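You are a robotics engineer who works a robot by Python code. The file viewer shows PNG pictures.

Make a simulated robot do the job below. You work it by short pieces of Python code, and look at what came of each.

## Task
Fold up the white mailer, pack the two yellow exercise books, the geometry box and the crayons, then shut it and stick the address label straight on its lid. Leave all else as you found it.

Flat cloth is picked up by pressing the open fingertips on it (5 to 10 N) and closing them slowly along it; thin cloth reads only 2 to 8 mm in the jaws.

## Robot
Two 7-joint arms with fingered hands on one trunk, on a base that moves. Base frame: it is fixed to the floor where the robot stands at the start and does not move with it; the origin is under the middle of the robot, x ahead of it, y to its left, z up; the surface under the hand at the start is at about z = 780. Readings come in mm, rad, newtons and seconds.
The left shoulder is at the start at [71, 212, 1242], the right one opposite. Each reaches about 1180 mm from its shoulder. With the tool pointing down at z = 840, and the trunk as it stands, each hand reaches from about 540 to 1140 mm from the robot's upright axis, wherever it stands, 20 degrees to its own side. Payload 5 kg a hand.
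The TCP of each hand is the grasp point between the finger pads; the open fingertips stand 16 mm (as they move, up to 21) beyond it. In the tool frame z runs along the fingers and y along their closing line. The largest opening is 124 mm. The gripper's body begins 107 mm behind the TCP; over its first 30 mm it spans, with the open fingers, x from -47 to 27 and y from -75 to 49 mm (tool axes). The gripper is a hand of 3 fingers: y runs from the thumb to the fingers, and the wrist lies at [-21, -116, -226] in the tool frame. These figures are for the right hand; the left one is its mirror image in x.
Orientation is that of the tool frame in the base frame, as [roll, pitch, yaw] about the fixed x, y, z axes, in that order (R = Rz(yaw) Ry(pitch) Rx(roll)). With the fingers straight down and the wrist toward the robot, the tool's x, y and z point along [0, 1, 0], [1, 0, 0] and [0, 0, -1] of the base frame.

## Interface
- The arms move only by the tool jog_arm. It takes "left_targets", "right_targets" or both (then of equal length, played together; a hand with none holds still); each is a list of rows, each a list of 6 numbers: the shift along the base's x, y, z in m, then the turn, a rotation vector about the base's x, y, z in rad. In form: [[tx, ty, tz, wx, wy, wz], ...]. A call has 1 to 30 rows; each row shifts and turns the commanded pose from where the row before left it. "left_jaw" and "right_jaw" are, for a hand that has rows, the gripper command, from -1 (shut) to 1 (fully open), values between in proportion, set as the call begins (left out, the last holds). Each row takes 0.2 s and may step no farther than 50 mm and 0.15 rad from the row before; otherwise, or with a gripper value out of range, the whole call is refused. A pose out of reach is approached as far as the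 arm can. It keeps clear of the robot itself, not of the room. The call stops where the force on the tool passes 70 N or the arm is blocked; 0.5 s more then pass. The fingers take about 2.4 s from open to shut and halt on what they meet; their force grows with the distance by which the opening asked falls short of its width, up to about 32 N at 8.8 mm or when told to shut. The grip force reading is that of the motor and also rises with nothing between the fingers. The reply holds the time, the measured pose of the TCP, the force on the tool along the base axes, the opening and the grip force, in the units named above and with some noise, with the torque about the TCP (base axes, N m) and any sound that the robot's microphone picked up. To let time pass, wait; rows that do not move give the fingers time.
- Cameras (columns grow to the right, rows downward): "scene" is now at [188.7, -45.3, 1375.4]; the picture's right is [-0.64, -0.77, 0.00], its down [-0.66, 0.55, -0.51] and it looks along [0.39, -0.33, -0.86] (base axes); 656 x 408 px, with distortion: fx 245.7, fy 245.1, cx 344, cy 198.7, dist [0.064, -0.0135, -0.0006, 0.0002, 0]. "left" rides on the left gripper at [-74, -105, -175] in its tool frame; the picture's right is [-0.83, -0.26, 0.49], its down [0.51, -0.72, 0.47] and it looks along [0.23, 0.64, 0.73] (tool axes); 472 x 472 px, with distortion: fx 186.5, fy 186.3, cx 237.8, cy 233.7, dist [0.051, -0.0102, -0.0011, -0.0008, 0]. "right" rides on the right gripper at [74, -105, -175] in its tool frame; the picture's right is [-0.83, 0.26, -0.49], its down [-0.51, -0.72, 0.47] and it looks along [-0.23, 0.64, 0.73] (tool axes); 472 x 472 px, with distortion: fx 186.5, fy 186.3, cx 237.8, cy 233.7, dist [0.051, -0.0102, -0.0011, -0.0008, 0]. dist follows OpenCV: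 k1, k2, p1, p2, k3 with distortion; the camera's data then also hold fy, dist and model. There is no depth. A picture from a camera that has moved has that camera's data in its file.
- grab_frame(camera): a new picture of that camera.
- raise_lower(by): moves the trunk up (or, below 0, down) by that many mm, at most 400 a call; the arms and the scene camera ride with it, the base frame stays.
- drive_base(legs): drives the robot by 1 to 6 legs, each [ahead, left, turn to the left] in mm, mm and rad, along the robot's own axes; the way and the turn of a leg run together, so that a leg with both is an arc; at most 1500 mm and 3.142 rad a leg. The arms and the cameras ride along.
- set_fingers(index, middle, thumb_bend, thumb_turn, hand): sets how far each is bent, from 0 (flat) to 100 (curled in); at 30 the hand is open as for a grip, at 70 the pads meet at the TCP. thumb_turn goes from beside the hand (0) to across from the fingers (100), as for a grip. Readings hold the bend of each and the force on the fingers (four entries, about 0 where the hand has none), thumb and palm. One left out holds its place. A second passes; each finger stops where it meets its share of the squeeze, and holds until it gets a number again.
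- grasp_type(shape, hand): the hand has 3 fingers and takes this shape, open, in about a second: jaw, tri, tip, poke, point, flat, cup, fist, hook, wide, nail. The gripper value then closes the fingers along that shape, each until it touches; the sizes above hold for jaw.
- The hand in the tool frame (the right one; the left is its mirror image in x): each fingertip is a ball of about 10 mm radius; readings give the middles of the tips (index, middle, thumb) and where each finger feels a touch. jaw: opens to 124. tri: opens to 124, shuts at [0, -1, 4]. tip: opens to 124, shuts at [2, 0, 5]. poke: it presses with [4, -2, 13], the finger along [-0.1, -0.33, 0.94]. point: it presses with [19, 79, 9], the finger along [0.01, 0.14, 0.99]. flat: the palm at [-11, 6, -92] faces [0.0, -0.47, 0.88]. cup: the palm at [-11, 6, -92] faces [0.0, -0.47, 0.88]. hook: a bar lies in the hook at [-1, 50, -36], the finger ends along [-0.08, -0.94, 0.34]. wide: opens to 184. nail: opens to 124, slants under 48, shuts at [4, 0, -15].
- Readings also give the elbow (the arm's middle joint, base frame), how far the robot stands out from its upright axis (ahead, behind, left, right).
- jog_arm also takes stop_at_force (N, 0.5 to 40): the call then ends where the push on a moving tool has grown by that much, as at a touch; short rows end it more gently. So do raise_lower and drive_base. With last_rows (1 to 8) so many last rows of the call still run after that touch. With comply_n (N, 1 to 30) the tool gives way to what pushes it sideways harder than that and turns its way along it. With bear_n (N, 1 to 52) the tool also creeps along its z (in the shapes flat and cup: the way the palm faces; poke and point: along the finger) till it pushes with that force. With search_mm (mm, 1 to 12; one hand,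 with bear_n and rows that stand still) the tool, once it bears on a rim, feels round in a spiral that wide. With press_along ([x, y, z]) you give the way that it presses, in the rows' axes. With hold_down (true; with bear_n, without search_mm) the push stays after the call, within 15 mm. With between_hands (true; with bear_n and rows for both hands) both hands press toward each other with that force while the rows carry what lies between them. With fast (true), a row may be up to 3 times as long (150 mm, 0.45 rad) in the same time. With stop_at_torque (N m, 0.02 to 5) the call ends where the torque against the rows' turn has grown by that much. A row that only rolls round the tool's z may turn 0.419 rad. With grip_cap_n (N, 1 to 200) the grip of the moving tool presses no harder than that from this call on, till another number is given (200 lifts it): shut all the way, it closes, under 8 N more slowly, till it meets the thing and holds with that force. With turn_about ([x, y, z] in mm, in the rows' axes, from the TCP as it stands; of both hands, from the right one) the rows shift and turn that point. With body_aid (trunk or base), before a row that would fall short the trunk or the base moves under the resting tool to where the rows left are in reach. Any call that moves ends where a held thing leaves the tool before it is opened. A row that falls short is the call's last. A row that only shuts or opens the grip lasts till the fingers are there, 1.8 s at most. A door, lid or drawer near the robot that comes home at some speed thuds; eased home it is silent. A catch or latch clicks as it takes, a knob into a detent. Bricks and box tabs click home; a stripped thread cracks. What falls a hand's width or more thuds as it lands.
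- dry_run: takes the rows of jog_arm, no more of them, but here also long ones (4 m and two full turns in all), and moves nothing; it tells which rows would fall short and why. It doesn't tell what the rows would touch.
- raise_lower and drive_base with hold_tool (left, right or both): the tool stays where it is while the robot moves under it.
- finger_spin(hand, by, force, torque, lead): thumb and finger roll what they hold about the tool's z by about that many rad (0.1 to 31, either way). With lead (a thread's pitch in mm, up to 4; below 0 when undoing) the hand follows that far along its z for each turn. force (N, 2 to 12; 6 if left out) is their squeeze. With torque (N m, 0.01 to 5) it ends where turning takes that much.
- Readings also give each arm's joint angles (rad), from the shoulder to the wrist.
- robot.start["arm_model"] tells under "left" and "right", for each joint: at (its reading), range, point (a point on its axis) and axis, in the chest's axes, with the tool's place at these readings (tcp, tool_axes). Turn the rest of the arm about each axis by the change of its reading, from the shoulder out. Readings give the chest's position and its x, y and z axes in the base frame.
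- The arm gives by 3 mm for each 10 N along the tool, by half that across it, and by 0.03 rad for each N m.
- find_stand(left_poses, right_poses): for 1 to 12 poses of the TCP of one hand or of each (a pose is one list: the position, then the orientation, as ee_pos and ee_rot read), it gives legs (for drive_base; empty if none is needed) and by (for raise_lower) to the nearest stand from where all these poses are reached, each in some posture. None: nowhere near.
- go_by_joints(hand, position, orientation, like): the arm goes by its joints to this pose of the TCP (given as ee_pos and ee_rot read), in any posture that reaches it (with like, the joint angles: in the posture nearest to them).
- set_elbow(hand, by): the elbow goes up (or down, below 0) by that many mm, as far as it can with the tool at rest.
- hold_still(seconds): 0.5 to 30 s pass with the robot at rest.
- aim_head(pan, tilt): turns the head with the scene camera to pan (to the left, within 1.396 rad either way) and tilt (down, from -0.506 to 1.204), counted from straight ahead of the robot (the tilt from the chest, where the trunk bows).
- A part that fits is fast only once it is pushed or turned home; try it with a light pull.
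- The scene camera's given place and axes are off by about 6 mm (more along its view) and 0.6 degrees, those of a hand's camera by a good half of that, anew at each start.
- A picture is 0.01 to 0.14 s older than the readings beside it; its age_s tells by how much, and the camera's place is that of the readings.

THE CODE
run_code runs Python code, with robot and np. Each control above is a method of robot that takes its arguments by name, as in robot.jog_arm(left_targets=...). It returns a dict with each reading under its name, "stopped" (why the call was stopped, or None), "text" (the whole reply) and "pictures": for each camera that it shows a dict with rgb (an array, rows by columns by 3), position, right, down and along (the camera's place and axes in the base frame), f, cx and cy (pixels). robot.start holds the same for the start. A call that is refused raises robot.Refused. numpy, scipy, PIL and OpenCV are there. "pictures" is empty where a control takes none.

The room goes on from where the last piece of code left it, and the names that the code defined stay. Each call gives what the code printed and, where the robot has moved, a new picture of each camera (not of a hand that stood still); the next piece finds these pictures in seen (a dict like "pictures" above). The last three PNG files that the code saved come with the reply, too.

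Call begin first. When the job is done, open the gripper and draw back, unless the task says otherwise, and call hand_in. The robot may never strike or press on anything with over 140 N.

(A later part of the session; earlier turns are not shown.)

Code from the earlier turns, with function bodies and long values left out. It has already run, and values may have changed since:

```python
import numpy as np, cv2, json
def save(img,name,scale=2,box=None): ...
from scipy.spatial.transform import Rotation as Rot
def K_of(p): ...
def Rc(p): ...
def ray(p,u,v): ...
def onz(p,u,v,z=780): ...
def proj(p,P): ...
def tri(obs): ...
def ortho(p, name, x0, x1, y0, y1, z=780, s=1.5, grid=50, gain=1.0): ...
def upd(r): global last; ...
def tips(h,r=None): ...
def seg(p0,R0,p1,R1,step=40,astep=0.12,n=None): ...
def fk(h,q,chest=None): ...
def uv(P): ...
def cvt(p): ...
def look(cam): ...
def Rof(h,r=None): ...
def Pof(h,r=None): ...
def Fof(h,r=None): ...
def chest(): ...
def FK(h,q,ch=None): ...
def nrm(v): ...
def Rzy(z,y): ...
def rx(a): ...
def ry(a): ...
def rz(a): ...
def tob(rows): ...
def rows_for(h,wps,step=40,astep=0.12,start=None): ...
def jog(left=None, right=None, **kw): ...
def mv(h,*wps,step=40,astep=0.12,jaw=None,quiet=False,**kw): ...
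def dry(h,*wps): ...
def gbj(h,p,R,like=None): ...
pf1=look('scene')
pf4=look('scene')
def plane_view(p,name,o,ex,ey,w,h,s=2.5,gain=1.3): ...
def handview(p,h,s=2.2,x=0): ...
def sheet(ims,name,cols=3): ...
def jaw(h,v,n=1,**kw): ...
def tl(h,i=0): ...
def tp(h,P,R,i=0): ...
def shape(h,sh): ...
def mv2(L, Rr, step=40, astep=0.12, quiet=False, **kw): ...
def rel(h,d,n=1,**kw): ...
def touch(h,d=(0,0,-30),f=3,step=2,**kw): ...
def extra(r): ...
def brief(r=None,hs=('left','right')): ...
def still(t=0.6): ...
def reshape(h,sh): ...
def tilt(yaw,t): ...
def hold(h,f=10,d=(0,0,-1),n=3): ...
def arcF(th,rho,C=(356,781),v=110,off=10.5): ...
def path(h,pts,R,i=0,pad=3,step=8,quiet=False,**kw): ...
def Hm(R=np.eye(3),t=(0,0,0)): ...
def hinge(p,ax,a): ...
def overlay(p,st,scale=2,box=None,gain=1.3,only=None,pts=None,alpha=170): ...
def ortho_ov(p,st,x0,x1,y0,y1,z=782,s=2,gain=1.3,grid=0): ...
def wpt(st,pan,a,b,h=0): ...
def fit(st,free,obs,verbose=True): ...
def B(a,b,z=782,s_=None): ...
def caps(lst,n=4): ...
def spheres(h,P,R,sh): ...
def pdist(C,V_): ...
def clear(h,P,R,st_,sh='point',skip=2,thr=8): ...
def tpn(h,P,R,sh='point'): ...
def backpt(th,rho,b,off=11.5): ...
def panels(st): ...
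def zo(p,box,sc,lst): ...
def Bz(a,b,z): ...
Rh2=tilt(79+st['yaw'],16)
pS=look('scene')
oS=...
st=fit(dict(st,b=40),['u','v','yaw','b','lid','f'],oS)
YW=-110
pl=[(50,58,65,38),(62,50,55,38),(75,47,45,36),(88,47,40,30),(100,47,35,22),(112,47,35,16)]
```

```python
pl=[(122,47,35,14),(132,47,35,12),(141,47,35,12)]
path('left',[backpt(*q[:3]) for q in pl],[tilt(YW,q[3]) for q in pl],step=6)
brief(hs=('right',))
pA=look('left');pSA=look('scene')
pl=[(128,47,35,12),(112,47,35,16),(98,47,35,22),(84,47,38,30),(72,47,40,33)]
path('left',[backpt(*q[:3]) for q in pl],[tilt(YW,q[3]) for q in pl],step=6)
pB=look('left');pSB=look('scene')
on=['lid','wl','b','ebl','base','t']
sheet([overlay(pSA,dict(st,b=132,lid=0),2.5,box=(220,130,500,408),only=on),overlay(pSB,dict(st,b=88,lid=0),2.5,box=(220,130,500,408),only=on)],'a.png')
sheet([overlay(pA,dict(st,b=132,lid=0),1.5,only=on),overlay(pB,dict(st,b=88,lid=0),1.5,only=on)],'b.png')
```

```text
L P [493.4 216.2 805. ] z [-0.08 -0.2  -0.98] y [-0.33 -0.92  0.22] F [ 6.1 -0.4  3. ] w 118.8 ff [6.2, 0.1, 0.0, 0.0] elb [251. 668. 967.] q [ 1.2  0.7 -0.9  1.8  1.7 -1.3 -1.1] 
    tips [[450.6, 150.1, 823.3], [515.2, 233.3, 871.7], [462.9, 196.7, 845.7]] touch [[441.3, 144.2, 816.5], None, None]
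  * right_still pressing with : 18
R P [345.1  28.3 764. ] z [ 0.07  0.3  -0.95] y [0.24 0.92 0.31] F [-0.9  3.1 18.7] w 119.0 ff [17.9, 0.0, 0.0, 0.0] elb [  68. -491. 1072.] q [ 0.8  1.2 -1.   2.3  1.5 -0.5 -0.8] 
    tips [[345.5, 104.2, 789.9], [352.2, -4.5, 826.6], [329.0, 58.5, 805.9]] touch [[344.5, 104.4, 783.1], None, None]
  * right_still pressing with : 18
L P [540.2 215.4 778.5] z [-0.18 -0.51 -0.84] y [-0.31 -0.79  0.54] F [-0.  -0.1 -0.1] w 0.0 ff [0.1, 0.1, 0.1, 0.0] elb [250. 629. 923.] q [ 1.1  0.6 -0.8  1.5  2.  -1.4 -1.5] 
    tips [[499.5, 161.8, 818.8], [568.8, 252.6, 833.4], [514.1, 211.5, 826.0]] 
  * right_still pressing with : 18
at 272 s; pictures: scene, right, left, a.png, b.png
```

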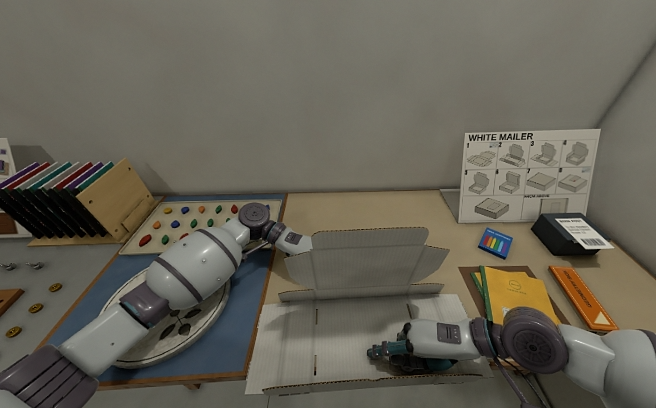

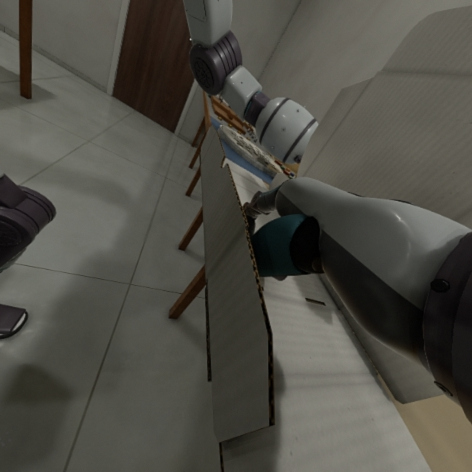

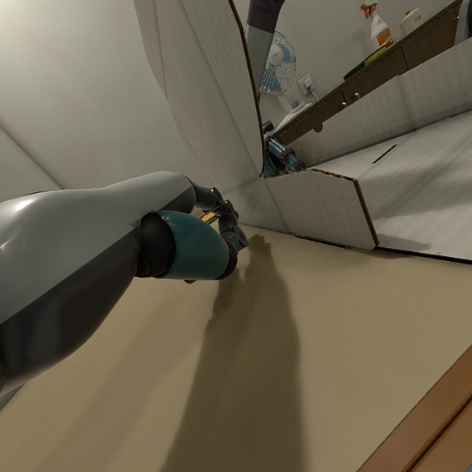

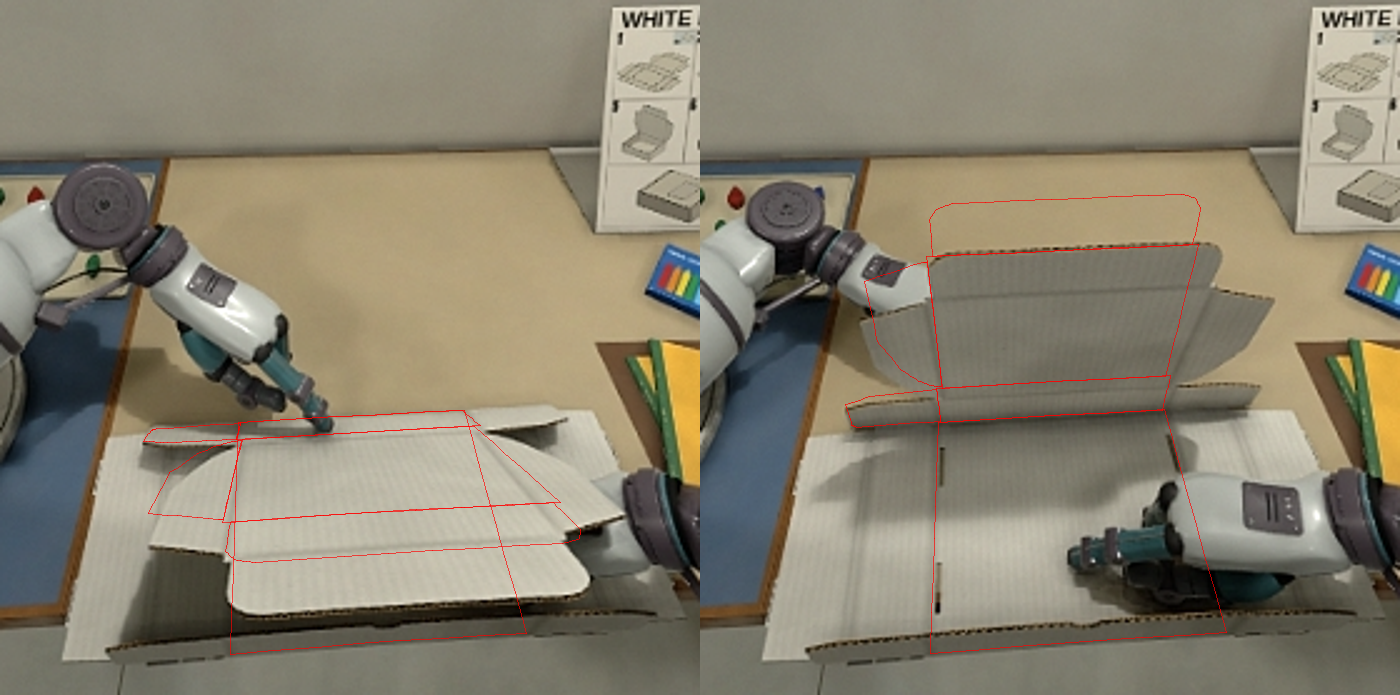

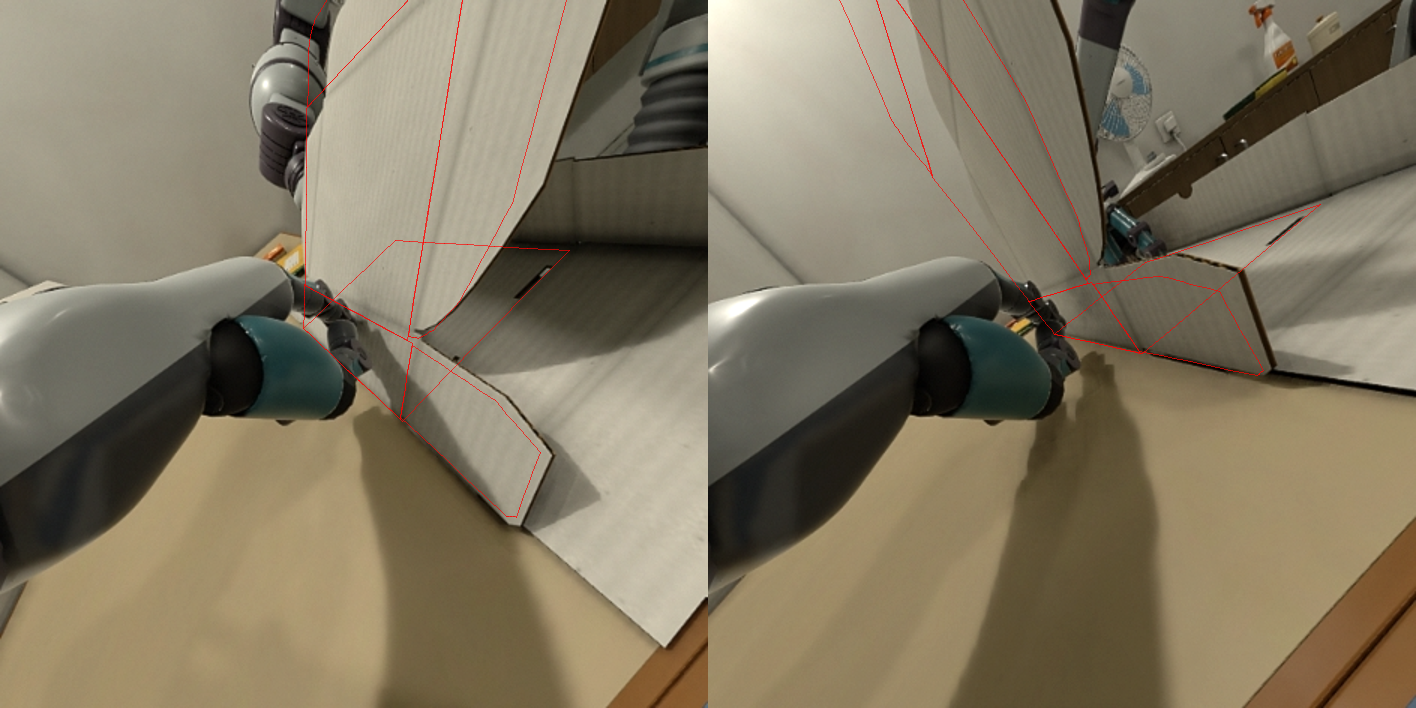

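```python
save(pSB['rgb'],'a.png',5,(235,205,475,405))
oS=zo(pSB,(220,130),2.5,[(x-700,y,*r_) for x,y,*r_ in [(942,448,'base',68,116),(941,487,'base',32,116),(939,564,'base',-32,116),(937,613,'base',-68,116),(1168,436,'base',68,-116),(1177,470,'base',32,-116),(860,320,'wl',316.5,165),(1274,298,'wr',316.5,-165),(807,648,'efl',-139,208.5),(763,660,'rl',-89,250),(808,437,'rl',89,250),(1293,411,'rr',89,-250),(1260,386,'ebr',139,-208.5),(846,409,'ebl',139,208.5),(942,388,'b',157,113),(1177,384,'b',157,-113)]])
oL=[(pB,(1240-708)/1.5,271/1.5,'ebl',139,208.5),(pB,(1178-708)/1.5,255/1.5,'ebl',150,183.5),(pB,(1273-708)/1.5,368/1.5,'ebl',100,208.5),(pB,(1096-708)/1.5,266/1.5,'b',157,114)]
st=fit(dict(st,b=92),['u','v','yaw','b','lid','f'],oS)
fit(st,['b','v','u'],oL)
```

```text
{'u': 385.2, 'v': 111.9, 'yaw': 3.3, 'b': 92.9, 'lid': 6.1, 'f': 90.7} res [ 0.1  0.3  0.1 -0.4 -0.1 -0.5  0.1 -0.1  0.2  0.1  0.5  1.   0.1 -0.5 -0.3  0.7 -0.2 -0.   1.   0.2  1.3  0.1 -1.5  0.1 -0.3  0.3  0.  -0.2 -0.1  2.2 -3.2 -0.9]
{'b': 96.2, 'v': 112.5, 'u': 381.7} res [-0.   2.3  1.5  3.5 -0.2 -2.5  5.7  3.3]
at 272 s; pictures: a.png
```

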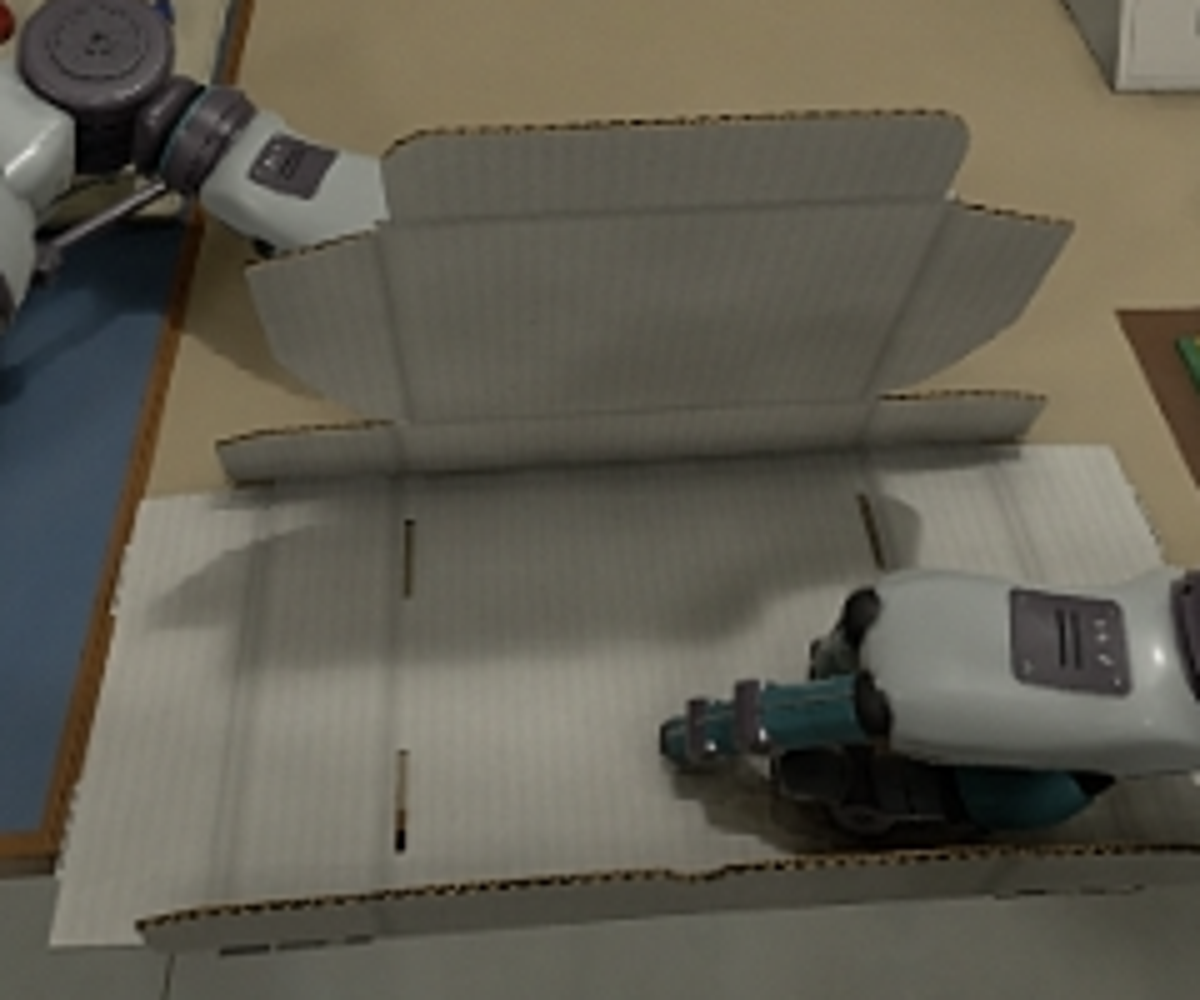

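```python
st.update(b=92,lid=5,f=90)
def earpt(name,ang,d=62,h=26,off=11.5):
    sa=-1 if name[1]=='f' else 1; sb=1 if name[2]=='l' else -1
    return wpt(dict(st,**{name:ang}),name,sa*(95+h),sb*(117.5+d),-off)
def earplan(h,name,pl,show=True):
    pts=[];Rs=[]
    for ang,yaw,t in pl:
        P=earpt(name,ang);R=tilt(yaw+st['yaw'],t);pts.append(P);Rs.append(R)
        if show: print(ang,P.round(),clear(h,*tpn(h,P,R),dict(st,**{name:ang}),skip=4))
    return pts,Rs
ptsBL,RsBL=earplan('left','ebl',[(-12,-108,15),(0,-108,15),(20,-102,15),(40,-92,15),(60,-82,15),(80,-74,15),(100,-70,15),(120,-70,15),(138,-72,15)])
ptsFL,RsFL=earplan('left','efl',[(-12,-70,10),(0,-70,10),(20,-74,10),(40,-78,10),(60,-82,10),(80,-86,10),(100,-90,10),(120,-92,10),(138,-94,10)])
```

```text
-12 [493. 294. 809.] {'ebl': (0, 4)}
0 [480. 297. 808.] {'ebl': (3, 4)}
20 [458. 296. 808.] {'ebl': (6, 4)}
40 [438. 288. 807.] {'ebl': (7, 4)}
60 [422. 273. 806.] {}
80 [412. 253. 806.] {}
100 [409. 232. 806.] {}
120 [414. 210. 806.] {}
138 [425. 193. 806.] {}
-12 [256. 281. 808.] {'efl': (0, 4)}
0 [269. 285. 808.] {'efl': (2, 4)}
20 [290. 286. 808.] {'efl': (5, 4)}
40 [311. 280. 808.] {'efl': (8, 4)}
60 [329. 267. 808.] {}
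80 [341. 249. 808.] {}
100 [347. 228. 808.] {}
120 [344. 206. 808.] {}
138 [336. 188. 808.] {'efl': (7, 4)}
at 272 s; pictures: none, as the robot has not moved
```

```python
path('left',[[512,175,822],[505,294,815],ptsBL[0]],[tilt(-110,28),RsBL[0],RsBL[0]],step=15,quiet=True)
path('left',ptsBL[1:5],RsBL[1:5],step=6)
path('left',ptsBL[5:],RsBL[5:],step=6)
pSA=look('scene')
path('left',[ptsBL[6],ptsBL[5],ptsBL[4]],[RsBL[6],RsBL[5],RsBL[4]],step=8,quiet=True)
pSB=look('scene')
on=['lid','b','ebl','base']
sheet([overlay(pSA,dict(st,ebl=135),4,box=(240,220,420,405),only=on),overlay(pSB,dict(st,ebl=90),4,box=(240,220,420,405),only=on)],'a.png')
```

```text
L P [431.5 352.  792.9] z [ 0.06 -0.28 -0.96] y [ 0.23 -0.93  0.28] F [14.2 12.   7.5] w 0.0 ff [16.0, 0.0, 0.0, 0.0] elb [  80.  808. 1054.] q [ 0.8  1.2 -0.7  2.1  1.8 -0.7 -0.9] 
    tips [[428.9, 272.7, 816.3], [439.3, 382.8, 857.8], [416.0, 321.9, 835.5]] touch [[425.2, 263.2, 812.3], None, None]
  * right_still pressing with : 18
L P [413.3 268.9 785.4] z [ 0.08 -0.23 -0.97] y [ 0.32 -0.92  0.25] F [ 2.6 16.4 13.6] w 0.0 ff [0.0, 0.0, 13.0, 0.0] elb [ 101.  778. 1003.] q [ 0.8  1.1 -0.8  2.2  1.3 -0.7 -0.5] 
    tips [[423.1, 182.9, 810.8], [418.7, 297.7, 851.4], [401.4, 235.7, 825.6]] touch [None, None, [386.6, 258.3, 811.4]]
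  * right_still pressing with : 18
at 289 s; pictures: scene, right, left, a.png
```

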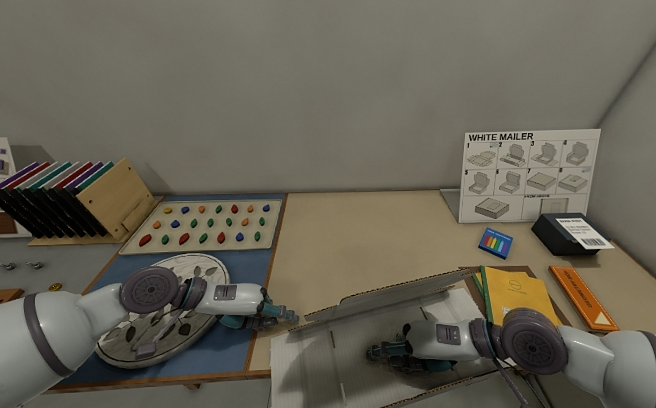

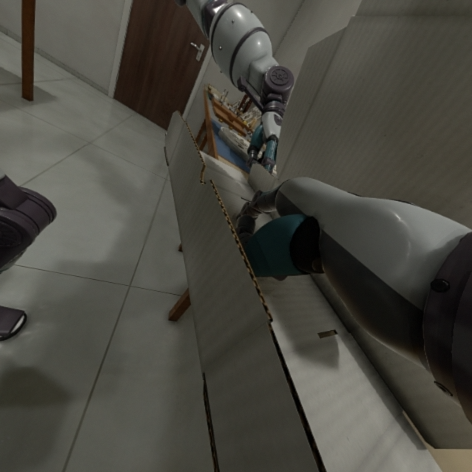

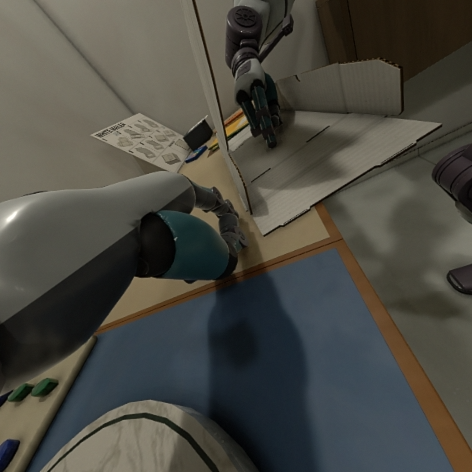

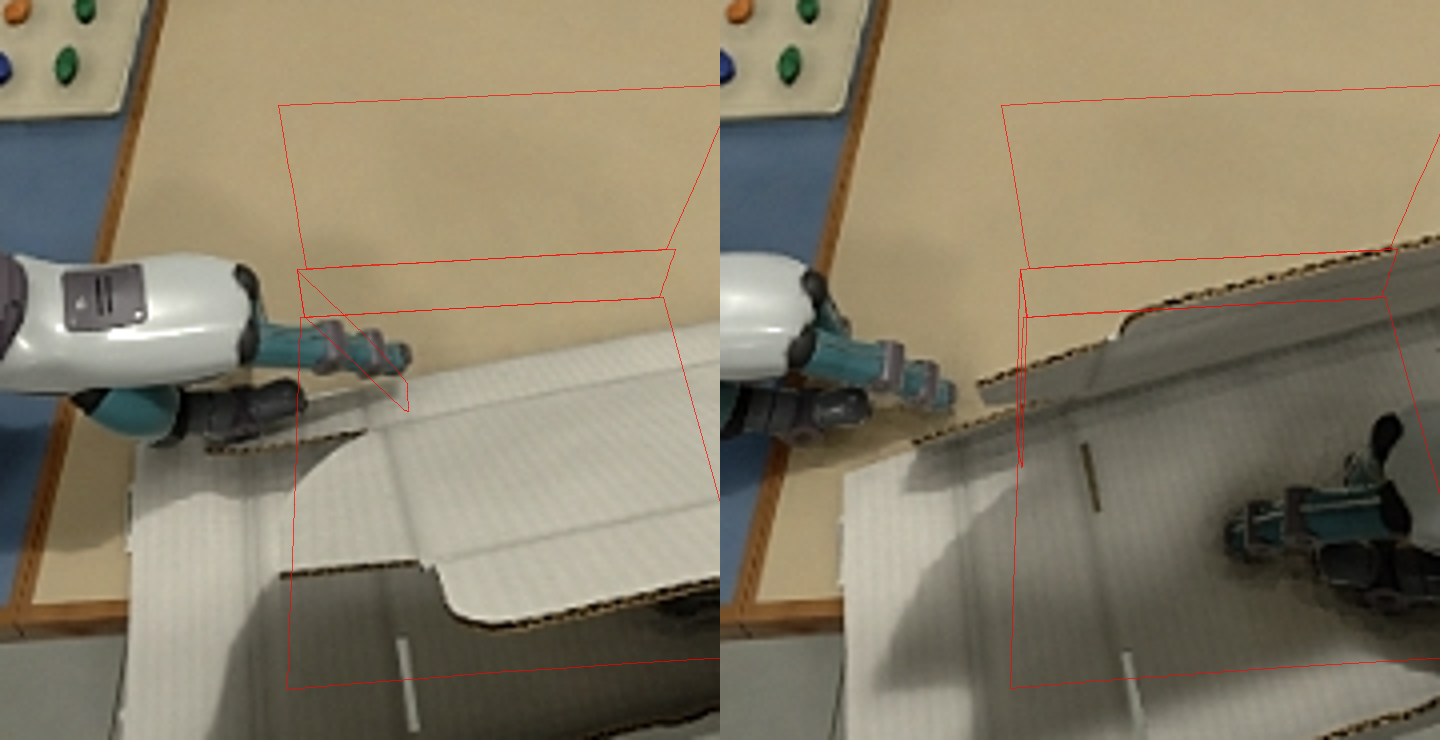

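```python
r=upd(robot.aim_head(pan=0,tilt=1.0));brief(r)
pS=look('scene');pL=look('left');pR=look('right')
save(pS['rgb'],'a.png',4.5,(240,150,540,380));save(pL['rgb'],'b.png',4.5,(170,30,460,260));save(pR['rgb'],'c.png',2.5)
```

```text
L P [422.1 359.9 772.5] z [ 0.06 -0.24 -0.97] y [ 0.19 -0.95  0.25] F [-0.2  1.1  0.2] w 0.0 ff [0.1, 0.1, 0.1, 0.1] elb [  79.  811. 1055.] q [ 0.8  1.2 -0.8  2.1  1.7 -0.7 -1. ] 
    tips [[419.3, 282.1, 792.1], [430.0, 388.1, 838.6], [404.6, 327.6, 812.6]] 
R P [343.9  30.1 764.6] z [ 0.07  0.31 -0.95] y [0.23 0.92 0.32] F [-1.2  6.4 20.3] w 118.9 ff [20.0, 0.0, 0.1, 0.0] elb [  64. -490. 1067.] q [ 0.8  1.2 -1.   2.3  1.6 -0.5 -0.8] 
    tips [[343.4, 105.2, 789.7], [350.8, -3.2, 827.0], [327.3, 59.4, 808.0]] touch [[343.8, 105.5, 783.3], None, None]
  * right_still pressing with : 18
at 290 s; pictures: scene, a.png, b.png, c.png
```

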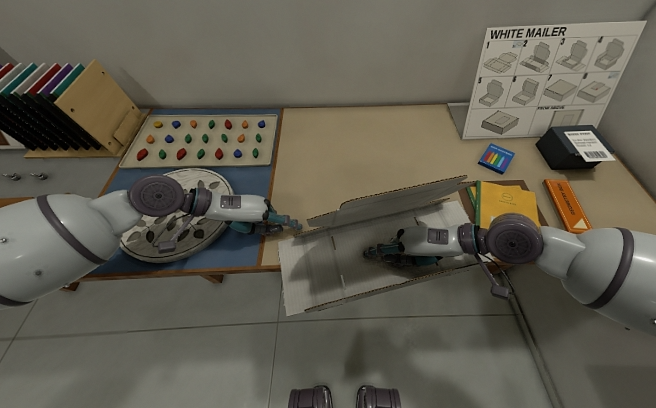

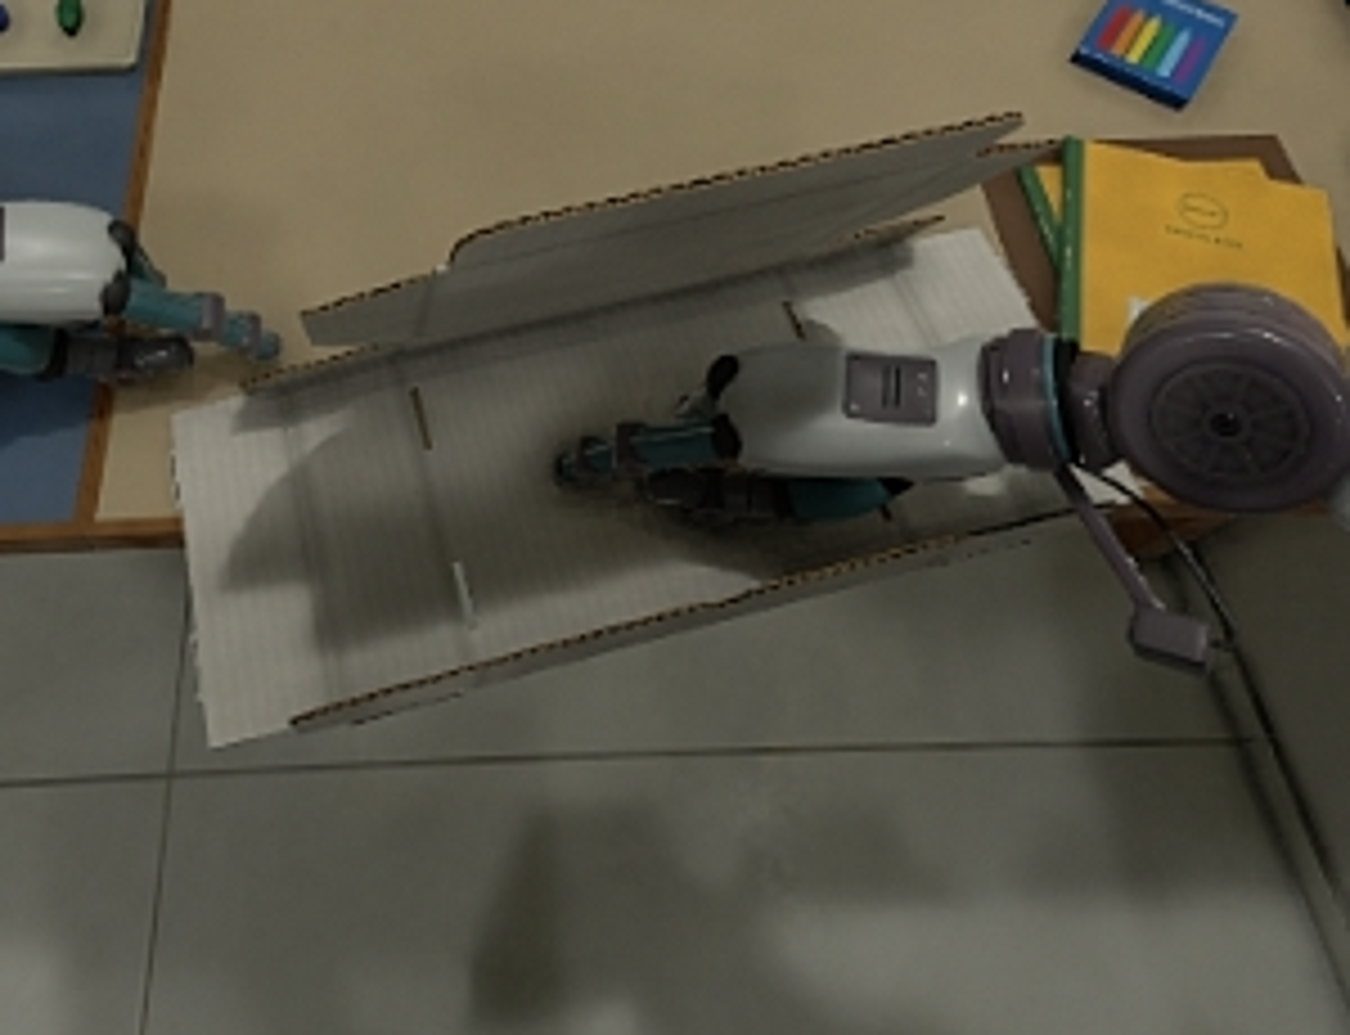

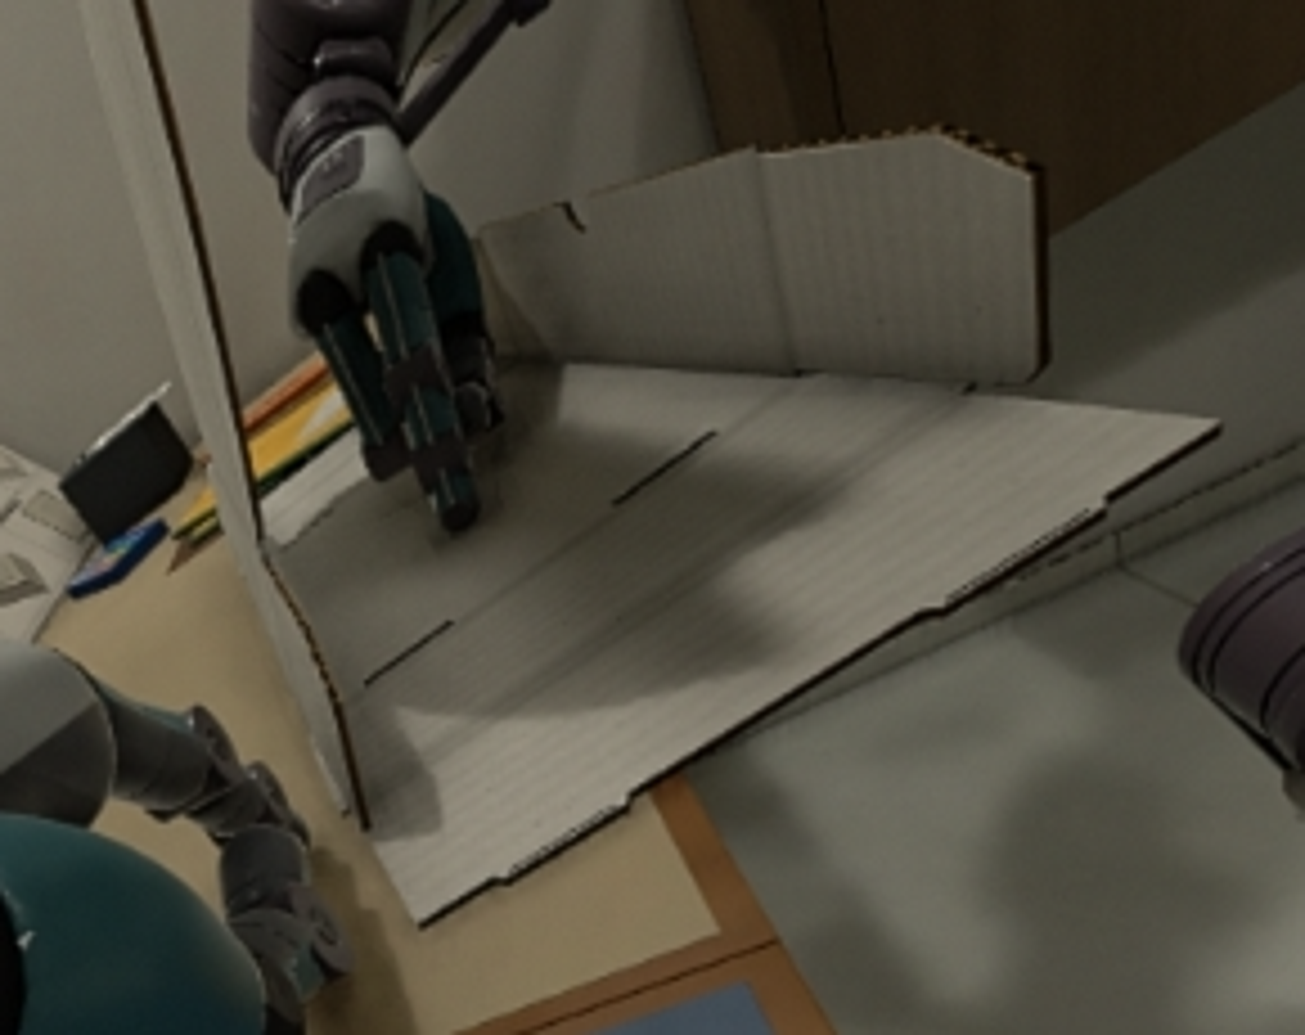

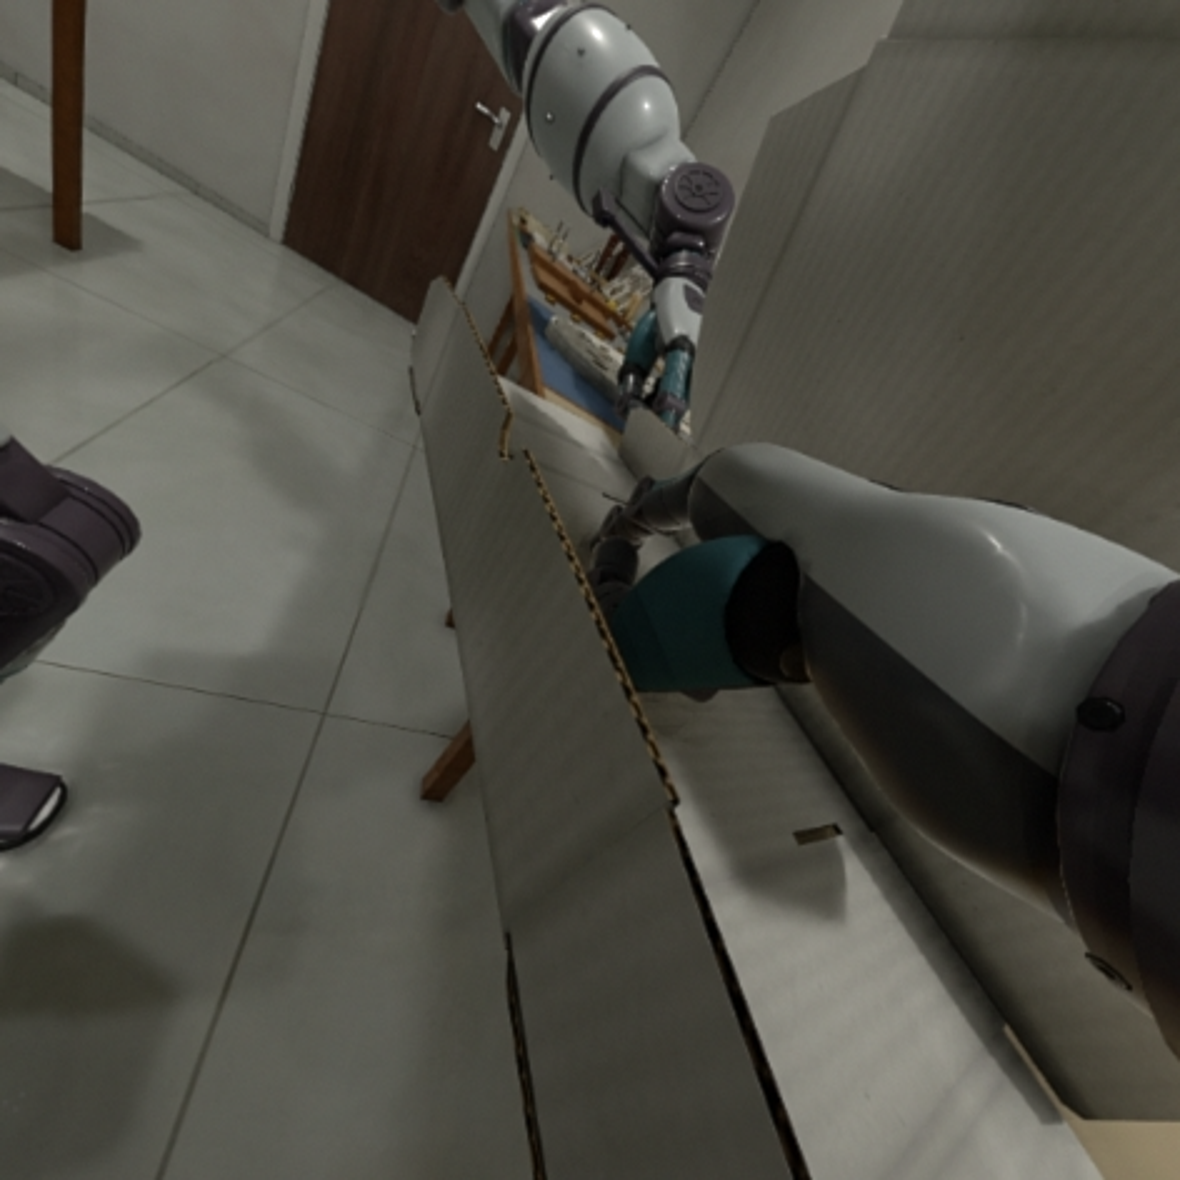

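```python
oS=zo(pS,(240,150),4.5,[(415,389,'base',68,116),(430,448,'base',32,116),(458,563,'base',-32,116),(473,627,'base',-68,116),(786,302,'base',68,-116),(802,337,'base',32,-116),(302,314,'wl',316.5,165),(1062,144,'wr',316.5,-165),(292,721,'efl',-139,208.5),(212,747,'rl',-89,250),(172,415,'rl',89,250),(978,230,'rr',89,-250),(943,217,'ebr',139,-208.5),(243,388,'ebl',139,208.5),(440,268,'lid',341.5,112)])
st=fit(dict(st,u=340,v=90,yaw=15,b=100),['u','v','yaw','b','lid','f'],oS)
oL=zo(pL,(170,30),4.5,[(366,684,'base',68,116),(452,622,'base',32,116),(613,503,'base',-32,116),(717,433,'base',-68,116),(1219,421,'rl',-89,250),(420,921,'rl',89,250),(795,375,'base',-95,120),(755,150,'f',-156.5,117.5),(1033,172,'efl',-139,208.5),(938,132,'efl',-150,183.5),(1030,382,'efl',-97,205),(968,388,'sl',-95,184),(562,363,'base',-95,-120),(265,545,'b',156.5,117.5),(366,826,'ebl',99,207)])
sL=fit(st,['u','v','z','yaw','pitch','roll','b','f','sl','rl','efl','ebl'],oL)
overlay(pL,sL,4.5,box=(170,30,460,260)).save('a.png')
```

```text
{'u': 357.7, 'v': 65.0, 'yaw': 14.5, 'b': 113.5, 'lid': -4.6, 'f': 89.5} res [-0.   0.4 -0.1 -0.  -0.1 -0.9  0.4  0.1  0.1  0.2  2.   3.9 -0.3 -0.1 -0.9 -0.2  0.4 -0.1  1.4 -0.1  1.4 -0.4 -1.3 -0.5  0.1  1.1 -0.2 -0.7 -1.2  0.7]
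{'u': 350.4, 'v': 72.9, 'z': 788.3, 'yaw': 14.2, 'pitch': -0.9, 'roll': 0.5, 'b': 111.1, 'f': 89.4, 'sl': -1.5, 'rl': 1.2, 'efl': 1.6, 'ebl': 2.3} res [-0.  -0.5 -0.2 -0.1  0.5  0.4 -0.1 -0.  -0.2  0.4 -0.3 -0.5  2.2  0.1  0.  -0.4  0.2  0.  -0.7 -0.2  0.1  0.   0.4 -0.  -8.8  0.2  0.2  1.1 -0.  -0. ]
at 290 s; pictures: a.png
```

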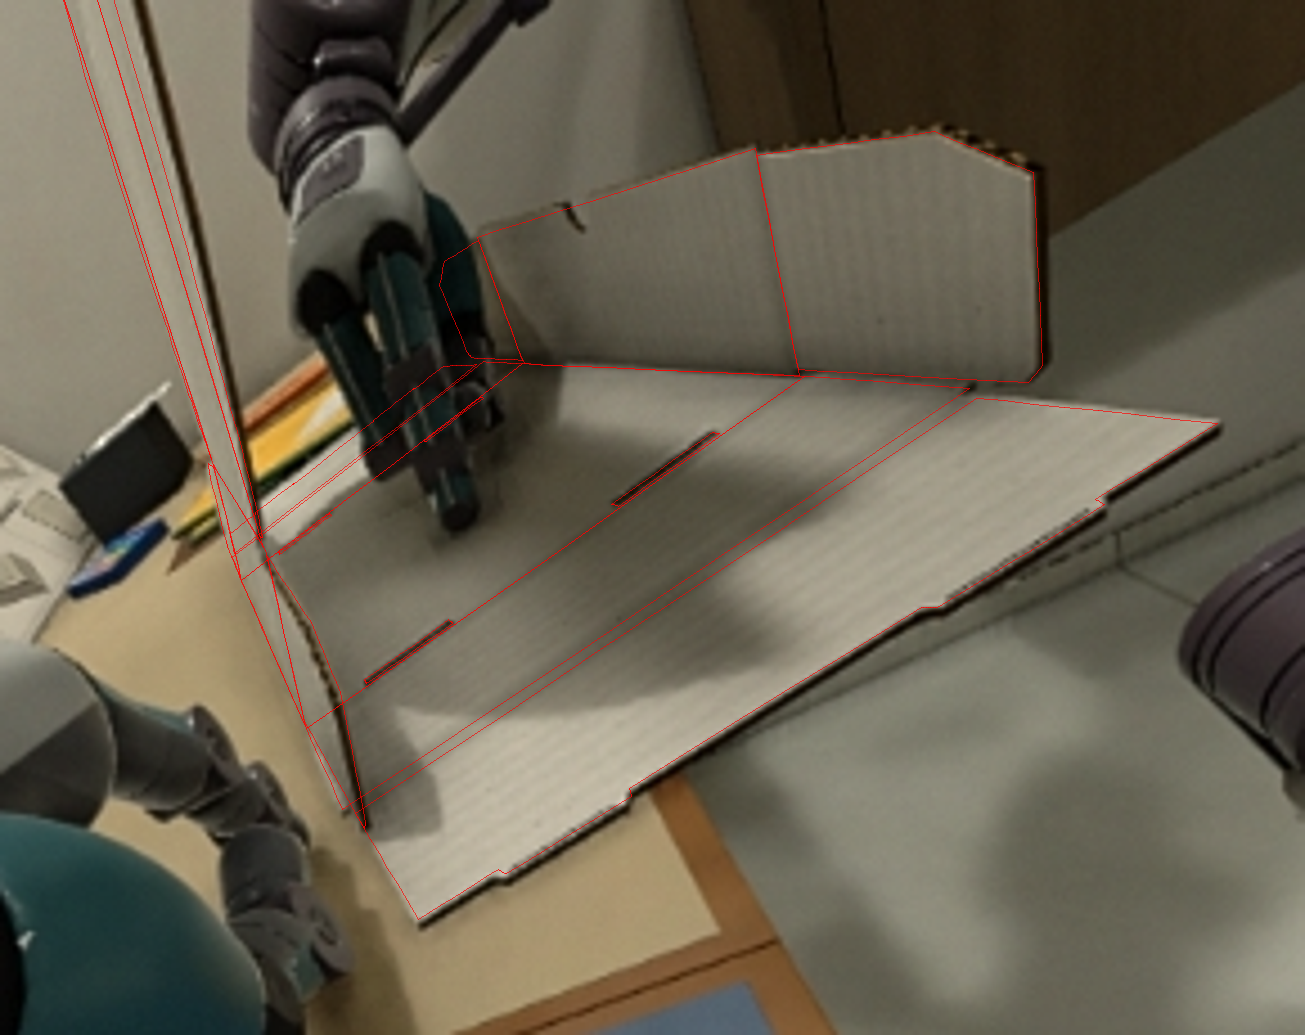

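```python
mv('left',(Pof('left')+[5,50,50],Rof('left')),(Pof('left')+[0,90,150],Rof('left')),quiet=True)
r=upd(robot.drive_base(legs=[[-150,-40,0]],hold_tool='both'));brief(r)
# keep track of commanded poses so that deflections under load do not pile up
CMD={}
def sync(h): CMD[h]=(Pof(h),Rof(h))
def advance(h,rows):
    P,R=CMD[h]
    for x in rows: P=P+np.array(x[:3])*1000;R=Rot.from_rotvec(x[3:]).as_matrix()@R
    CMD[h]=(P,R)
def jog(left=None,right=None,**kw):
    n=max(len(left or []),len(right or []));rs={}
    for h,x in(('left',left),('right',right)):
        if x is not None: rs[h]=list(x)+[[0]*6]*(n-len(x))
    for i in range(0,n,30):
        a=dict(kw)
        for h in rs: a[h+'_targets']=tob(rs[h][i:i+30])
        r=upd(robot.jog_arm(**a))
        odd=r['stopped'] or any('out of reach' in k for k in r) or any(k in kw for k in('bear_n','comply_n','turn_about','body_aid'))
        for h in rs:
            if odd or h not in CMD: sync(h)
            else: advance(h,rs[h][i:i+30])
        if r['stopped'] or any('out of reach' in k for k in r): break
    return r
def rows_for(h,wps,step=40,astep=0.12,start=None):
    if h not in CMD: sync(h)
    p,R=start or CMD[h];rows=[]
    if start is None and np.linalg.norm(p-Pof(h))>25: print('!! commanded far from measured',h,p,Pof(h));sync(h);p,R=CMD[h]
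    for w in wps:
        p1=np.array(w[0],float);R1=w[1] if w[1] is not None else R
        rows+=seg(p,R,p1,R1,step,astep,w[2] if len(w)>2 else None);p,R=p1,R1
    return rows
sync('left');sync('right')
TIP={'left':np.array([-17.5,76,1.5]),'right':np.array([19,77,0.5])}
def tp(h,P,R,i=0): return (np.array(P,float)-R@TIP[h],R)
def settip(h,i=0): TIP[h]=tl(h,i);return TIP[h]
print(settip('left'))
def inpt(th,rho,b,off=10):
    t=np.radians(th);return B(95+rho*np.cos(t)-off*np.sin(t),b,782+rho*np.sin(t)+off*np.cos(t))
Rp=tilt(-35,25)
for th in (125,110,90,70,50): print(th,inpt(th,150,75).round(),clear('left',*tp('left',inpt(th,150,75),Rp),dict(st,b=min(th,112),lid=0),skip=3))
dry('left',tp('left',[270,330,950],Rp),tp('left',inpt(125,150,75),Rp),tp('left',inpt(50,150,75),Rp))
```

```text
L P [419.8 450.2 922.4] z [ 0.06 -0.24 -0.97] y [ 0.19 -0.95  0.25] F [ 0.2 -0.  -1.1] w 0.0 ff [0.0, 0.0, 0.0, 0.0] elb [ -12.  763. 1078.] q [ 1.1  1.1 -0.6  1.8  2.  -1.2 -1.1] 
    tips [[416.6, 372.3, 941.7], [427.9, 478.1, 988.5], [402.1, 417.8, 962.4]] 
R P [344.8  27.5 764.3] z [ 0.07  0.31 -0.95] y [0.23 0.92 0.32] F [-1.   5.1 17.8] w 0.0 ff [17.2, 0.0, 0.1, 0.0] elb [   7. -460.  988.] q [ 1.   0.9 -0.9  2.   1.6 -0.7 -0.8] 
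    tips [[345.0, 102.9, 789.4], [351.7, -5.5, 826.8], [328.3, 57.0, 807.6]] touch [[344.3, 102.7, 782.1], None, None]
  * right_still pressing with : 18
[-18.2  78.2  -0.1]
125 [340. 138. 899.] {}
110 [372. 146. 920.] {'lid': (4, 3), 'wl': (-5, 48)}
90 [421. 159. 932.] {'lid': (7, 3), 'wl': (2, 15)}
70 [471. 172. 926.] {}
50 [517. 184. 903.] {}
left hand would fall short: row 1, 2 (row 1: joint 4 at its end (1 is at the shoulder); short by 12.0 mm and 0.052 rad; another posture of the arm reaches the last pose; with body_aid the robot looks for a place from which the rows are in reach)
at 296 s; pictures: scene, right, left
```

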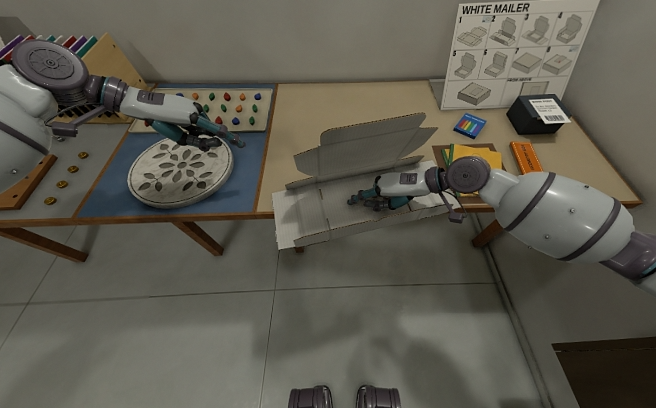

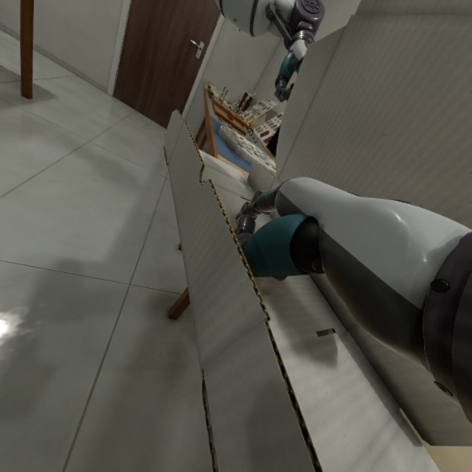

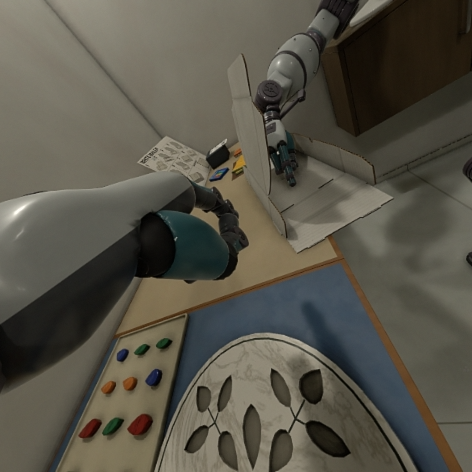

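```python
pS=look('scene');pL2=look('left')
print('corner',tri([(pS,553,343),(pL2,326,44)]),tri([(pS,553,343),(pf1,682/2,718/2)]))
print('back corner',tri([(pf1,702/2,597/2),(pL2,385,2)]))
# fan hub and top from the earlier views
print('hub',tri([(pf4,865/2,523/2),(pA,281,62)]))
print('hub2',tri([(pf4,865/2,523/2),(pB,(1120-708)/1.5,92/1.5)]))
save(pB['rgb'],'a.png',4,(230,0,472,150))
```

```text
corner (array([  57.429, -208.191,  945.491]), [57.5, 57.5]) (array([ -94.031,  377.418, 1787.469]), [56.1, 56.1])
back corner (array([ -65.733, -478.568,  983.818]), [99.0, 99.0])
hub (array([-321.686, -817.283,  892.381]), [124.1, 124.1])
hub2 (array([-192.658, -536.409, 1156.56 ]), [1.8, 1.8])
at 296 s; pictures: a.png
```

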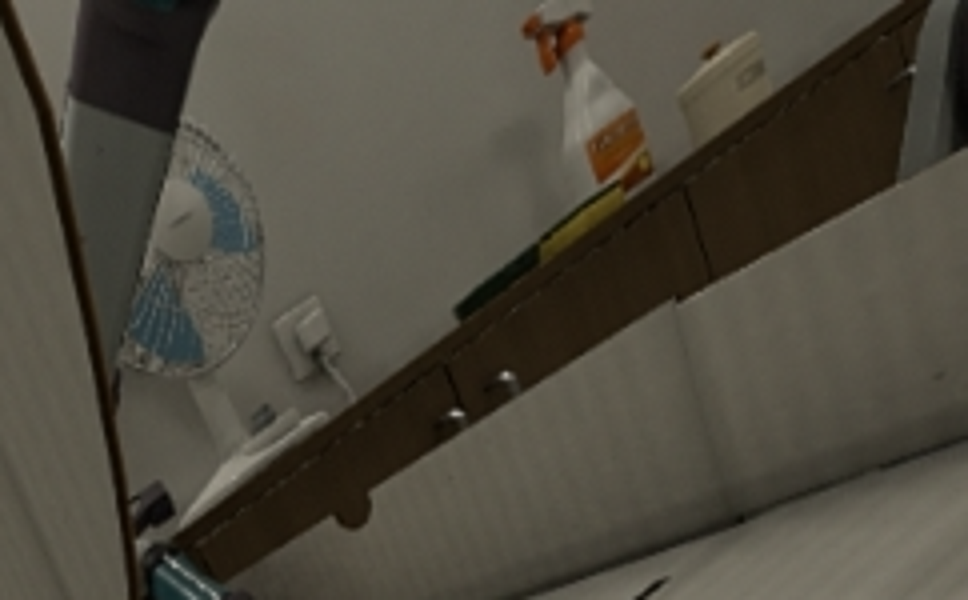

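```python
r=upd(robot.drive_base(legs=[[0,50,0]],hold_tool='both'))
r=upd(robot.raise_lower(by=70,hold_tool='both'));brief(r);print(chest()[0])
sync('left');sync('right')
Rp=tilt(-25,28)
for th in (128,110,90,70,50): print(th,inpt(th,150,75).round(),clear('left',*tp('left',inpt(th,150,75),Rp),dict(st,b=min(th,112),lid=0),skip=3))
dry('left',tp('left',[290,330,930],tilt(-45,28)),tp('left',[290,200,905],Rp),tp('left',inpt(128,150,75),Rp),tp('left',inpt(50,150,75),Rp))
for P in ([290,330,930],[290,260,915],[290,200,905]): print(clear('left',*tp('left',P,tilt(-40,28)),st,skip=0,thr=30))
```

```text
L P [418.7 448.4 922.8] z [ 0.06 -0.24 -0.97] y [ 0.19 -0.95  0.25] F [-0.4 -0.1  0.8] w 0.0 ff [0.0, 0.0, 0.0, 0.0] elb [  -5.  779. 1113.] q [ 0.9  1.  -0.7  1.7  1.9 -1.1 -1.1] 
    tips [[415.5, 370.6, 942.2], [427.0, 476.3, 988.9], [401.1, 416.1, 962.9]] 
R P [343.6  26.2 764.2] z [ 0.07  0.32 -0.95] y [0.23 0.92 0.32] F [-1.   3.4 20.1] w 119.0 ff [19.6, 0.1, 0.0, 0.0] elb [ -28. -406. 1051.] q [ 0.8  0.9 -0.9  1.8  1.8 -0.7 -1.1] 
    tips [[343.0, 100.9, 788.8], [350.4, -7.2, 826.5], [327.0, 55.5, 807.7]] touch [[343.2, 101.9, 783.6], None, None]
  * right_still pressing with : 18
[-203.148  173.518 1324.4  ]
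128 [334. 136. 894.] {}
110 [372. 146. 920.] {'lid': (6, 3), 'wl': (6, 15)}
90 [421. 159. 932.] {}
70 [471. 172. 926.] {}
50 [517. 184. 903.] {}
every row is in reach
{}
{}
{}
at 300 s; pictures: scene, right
```

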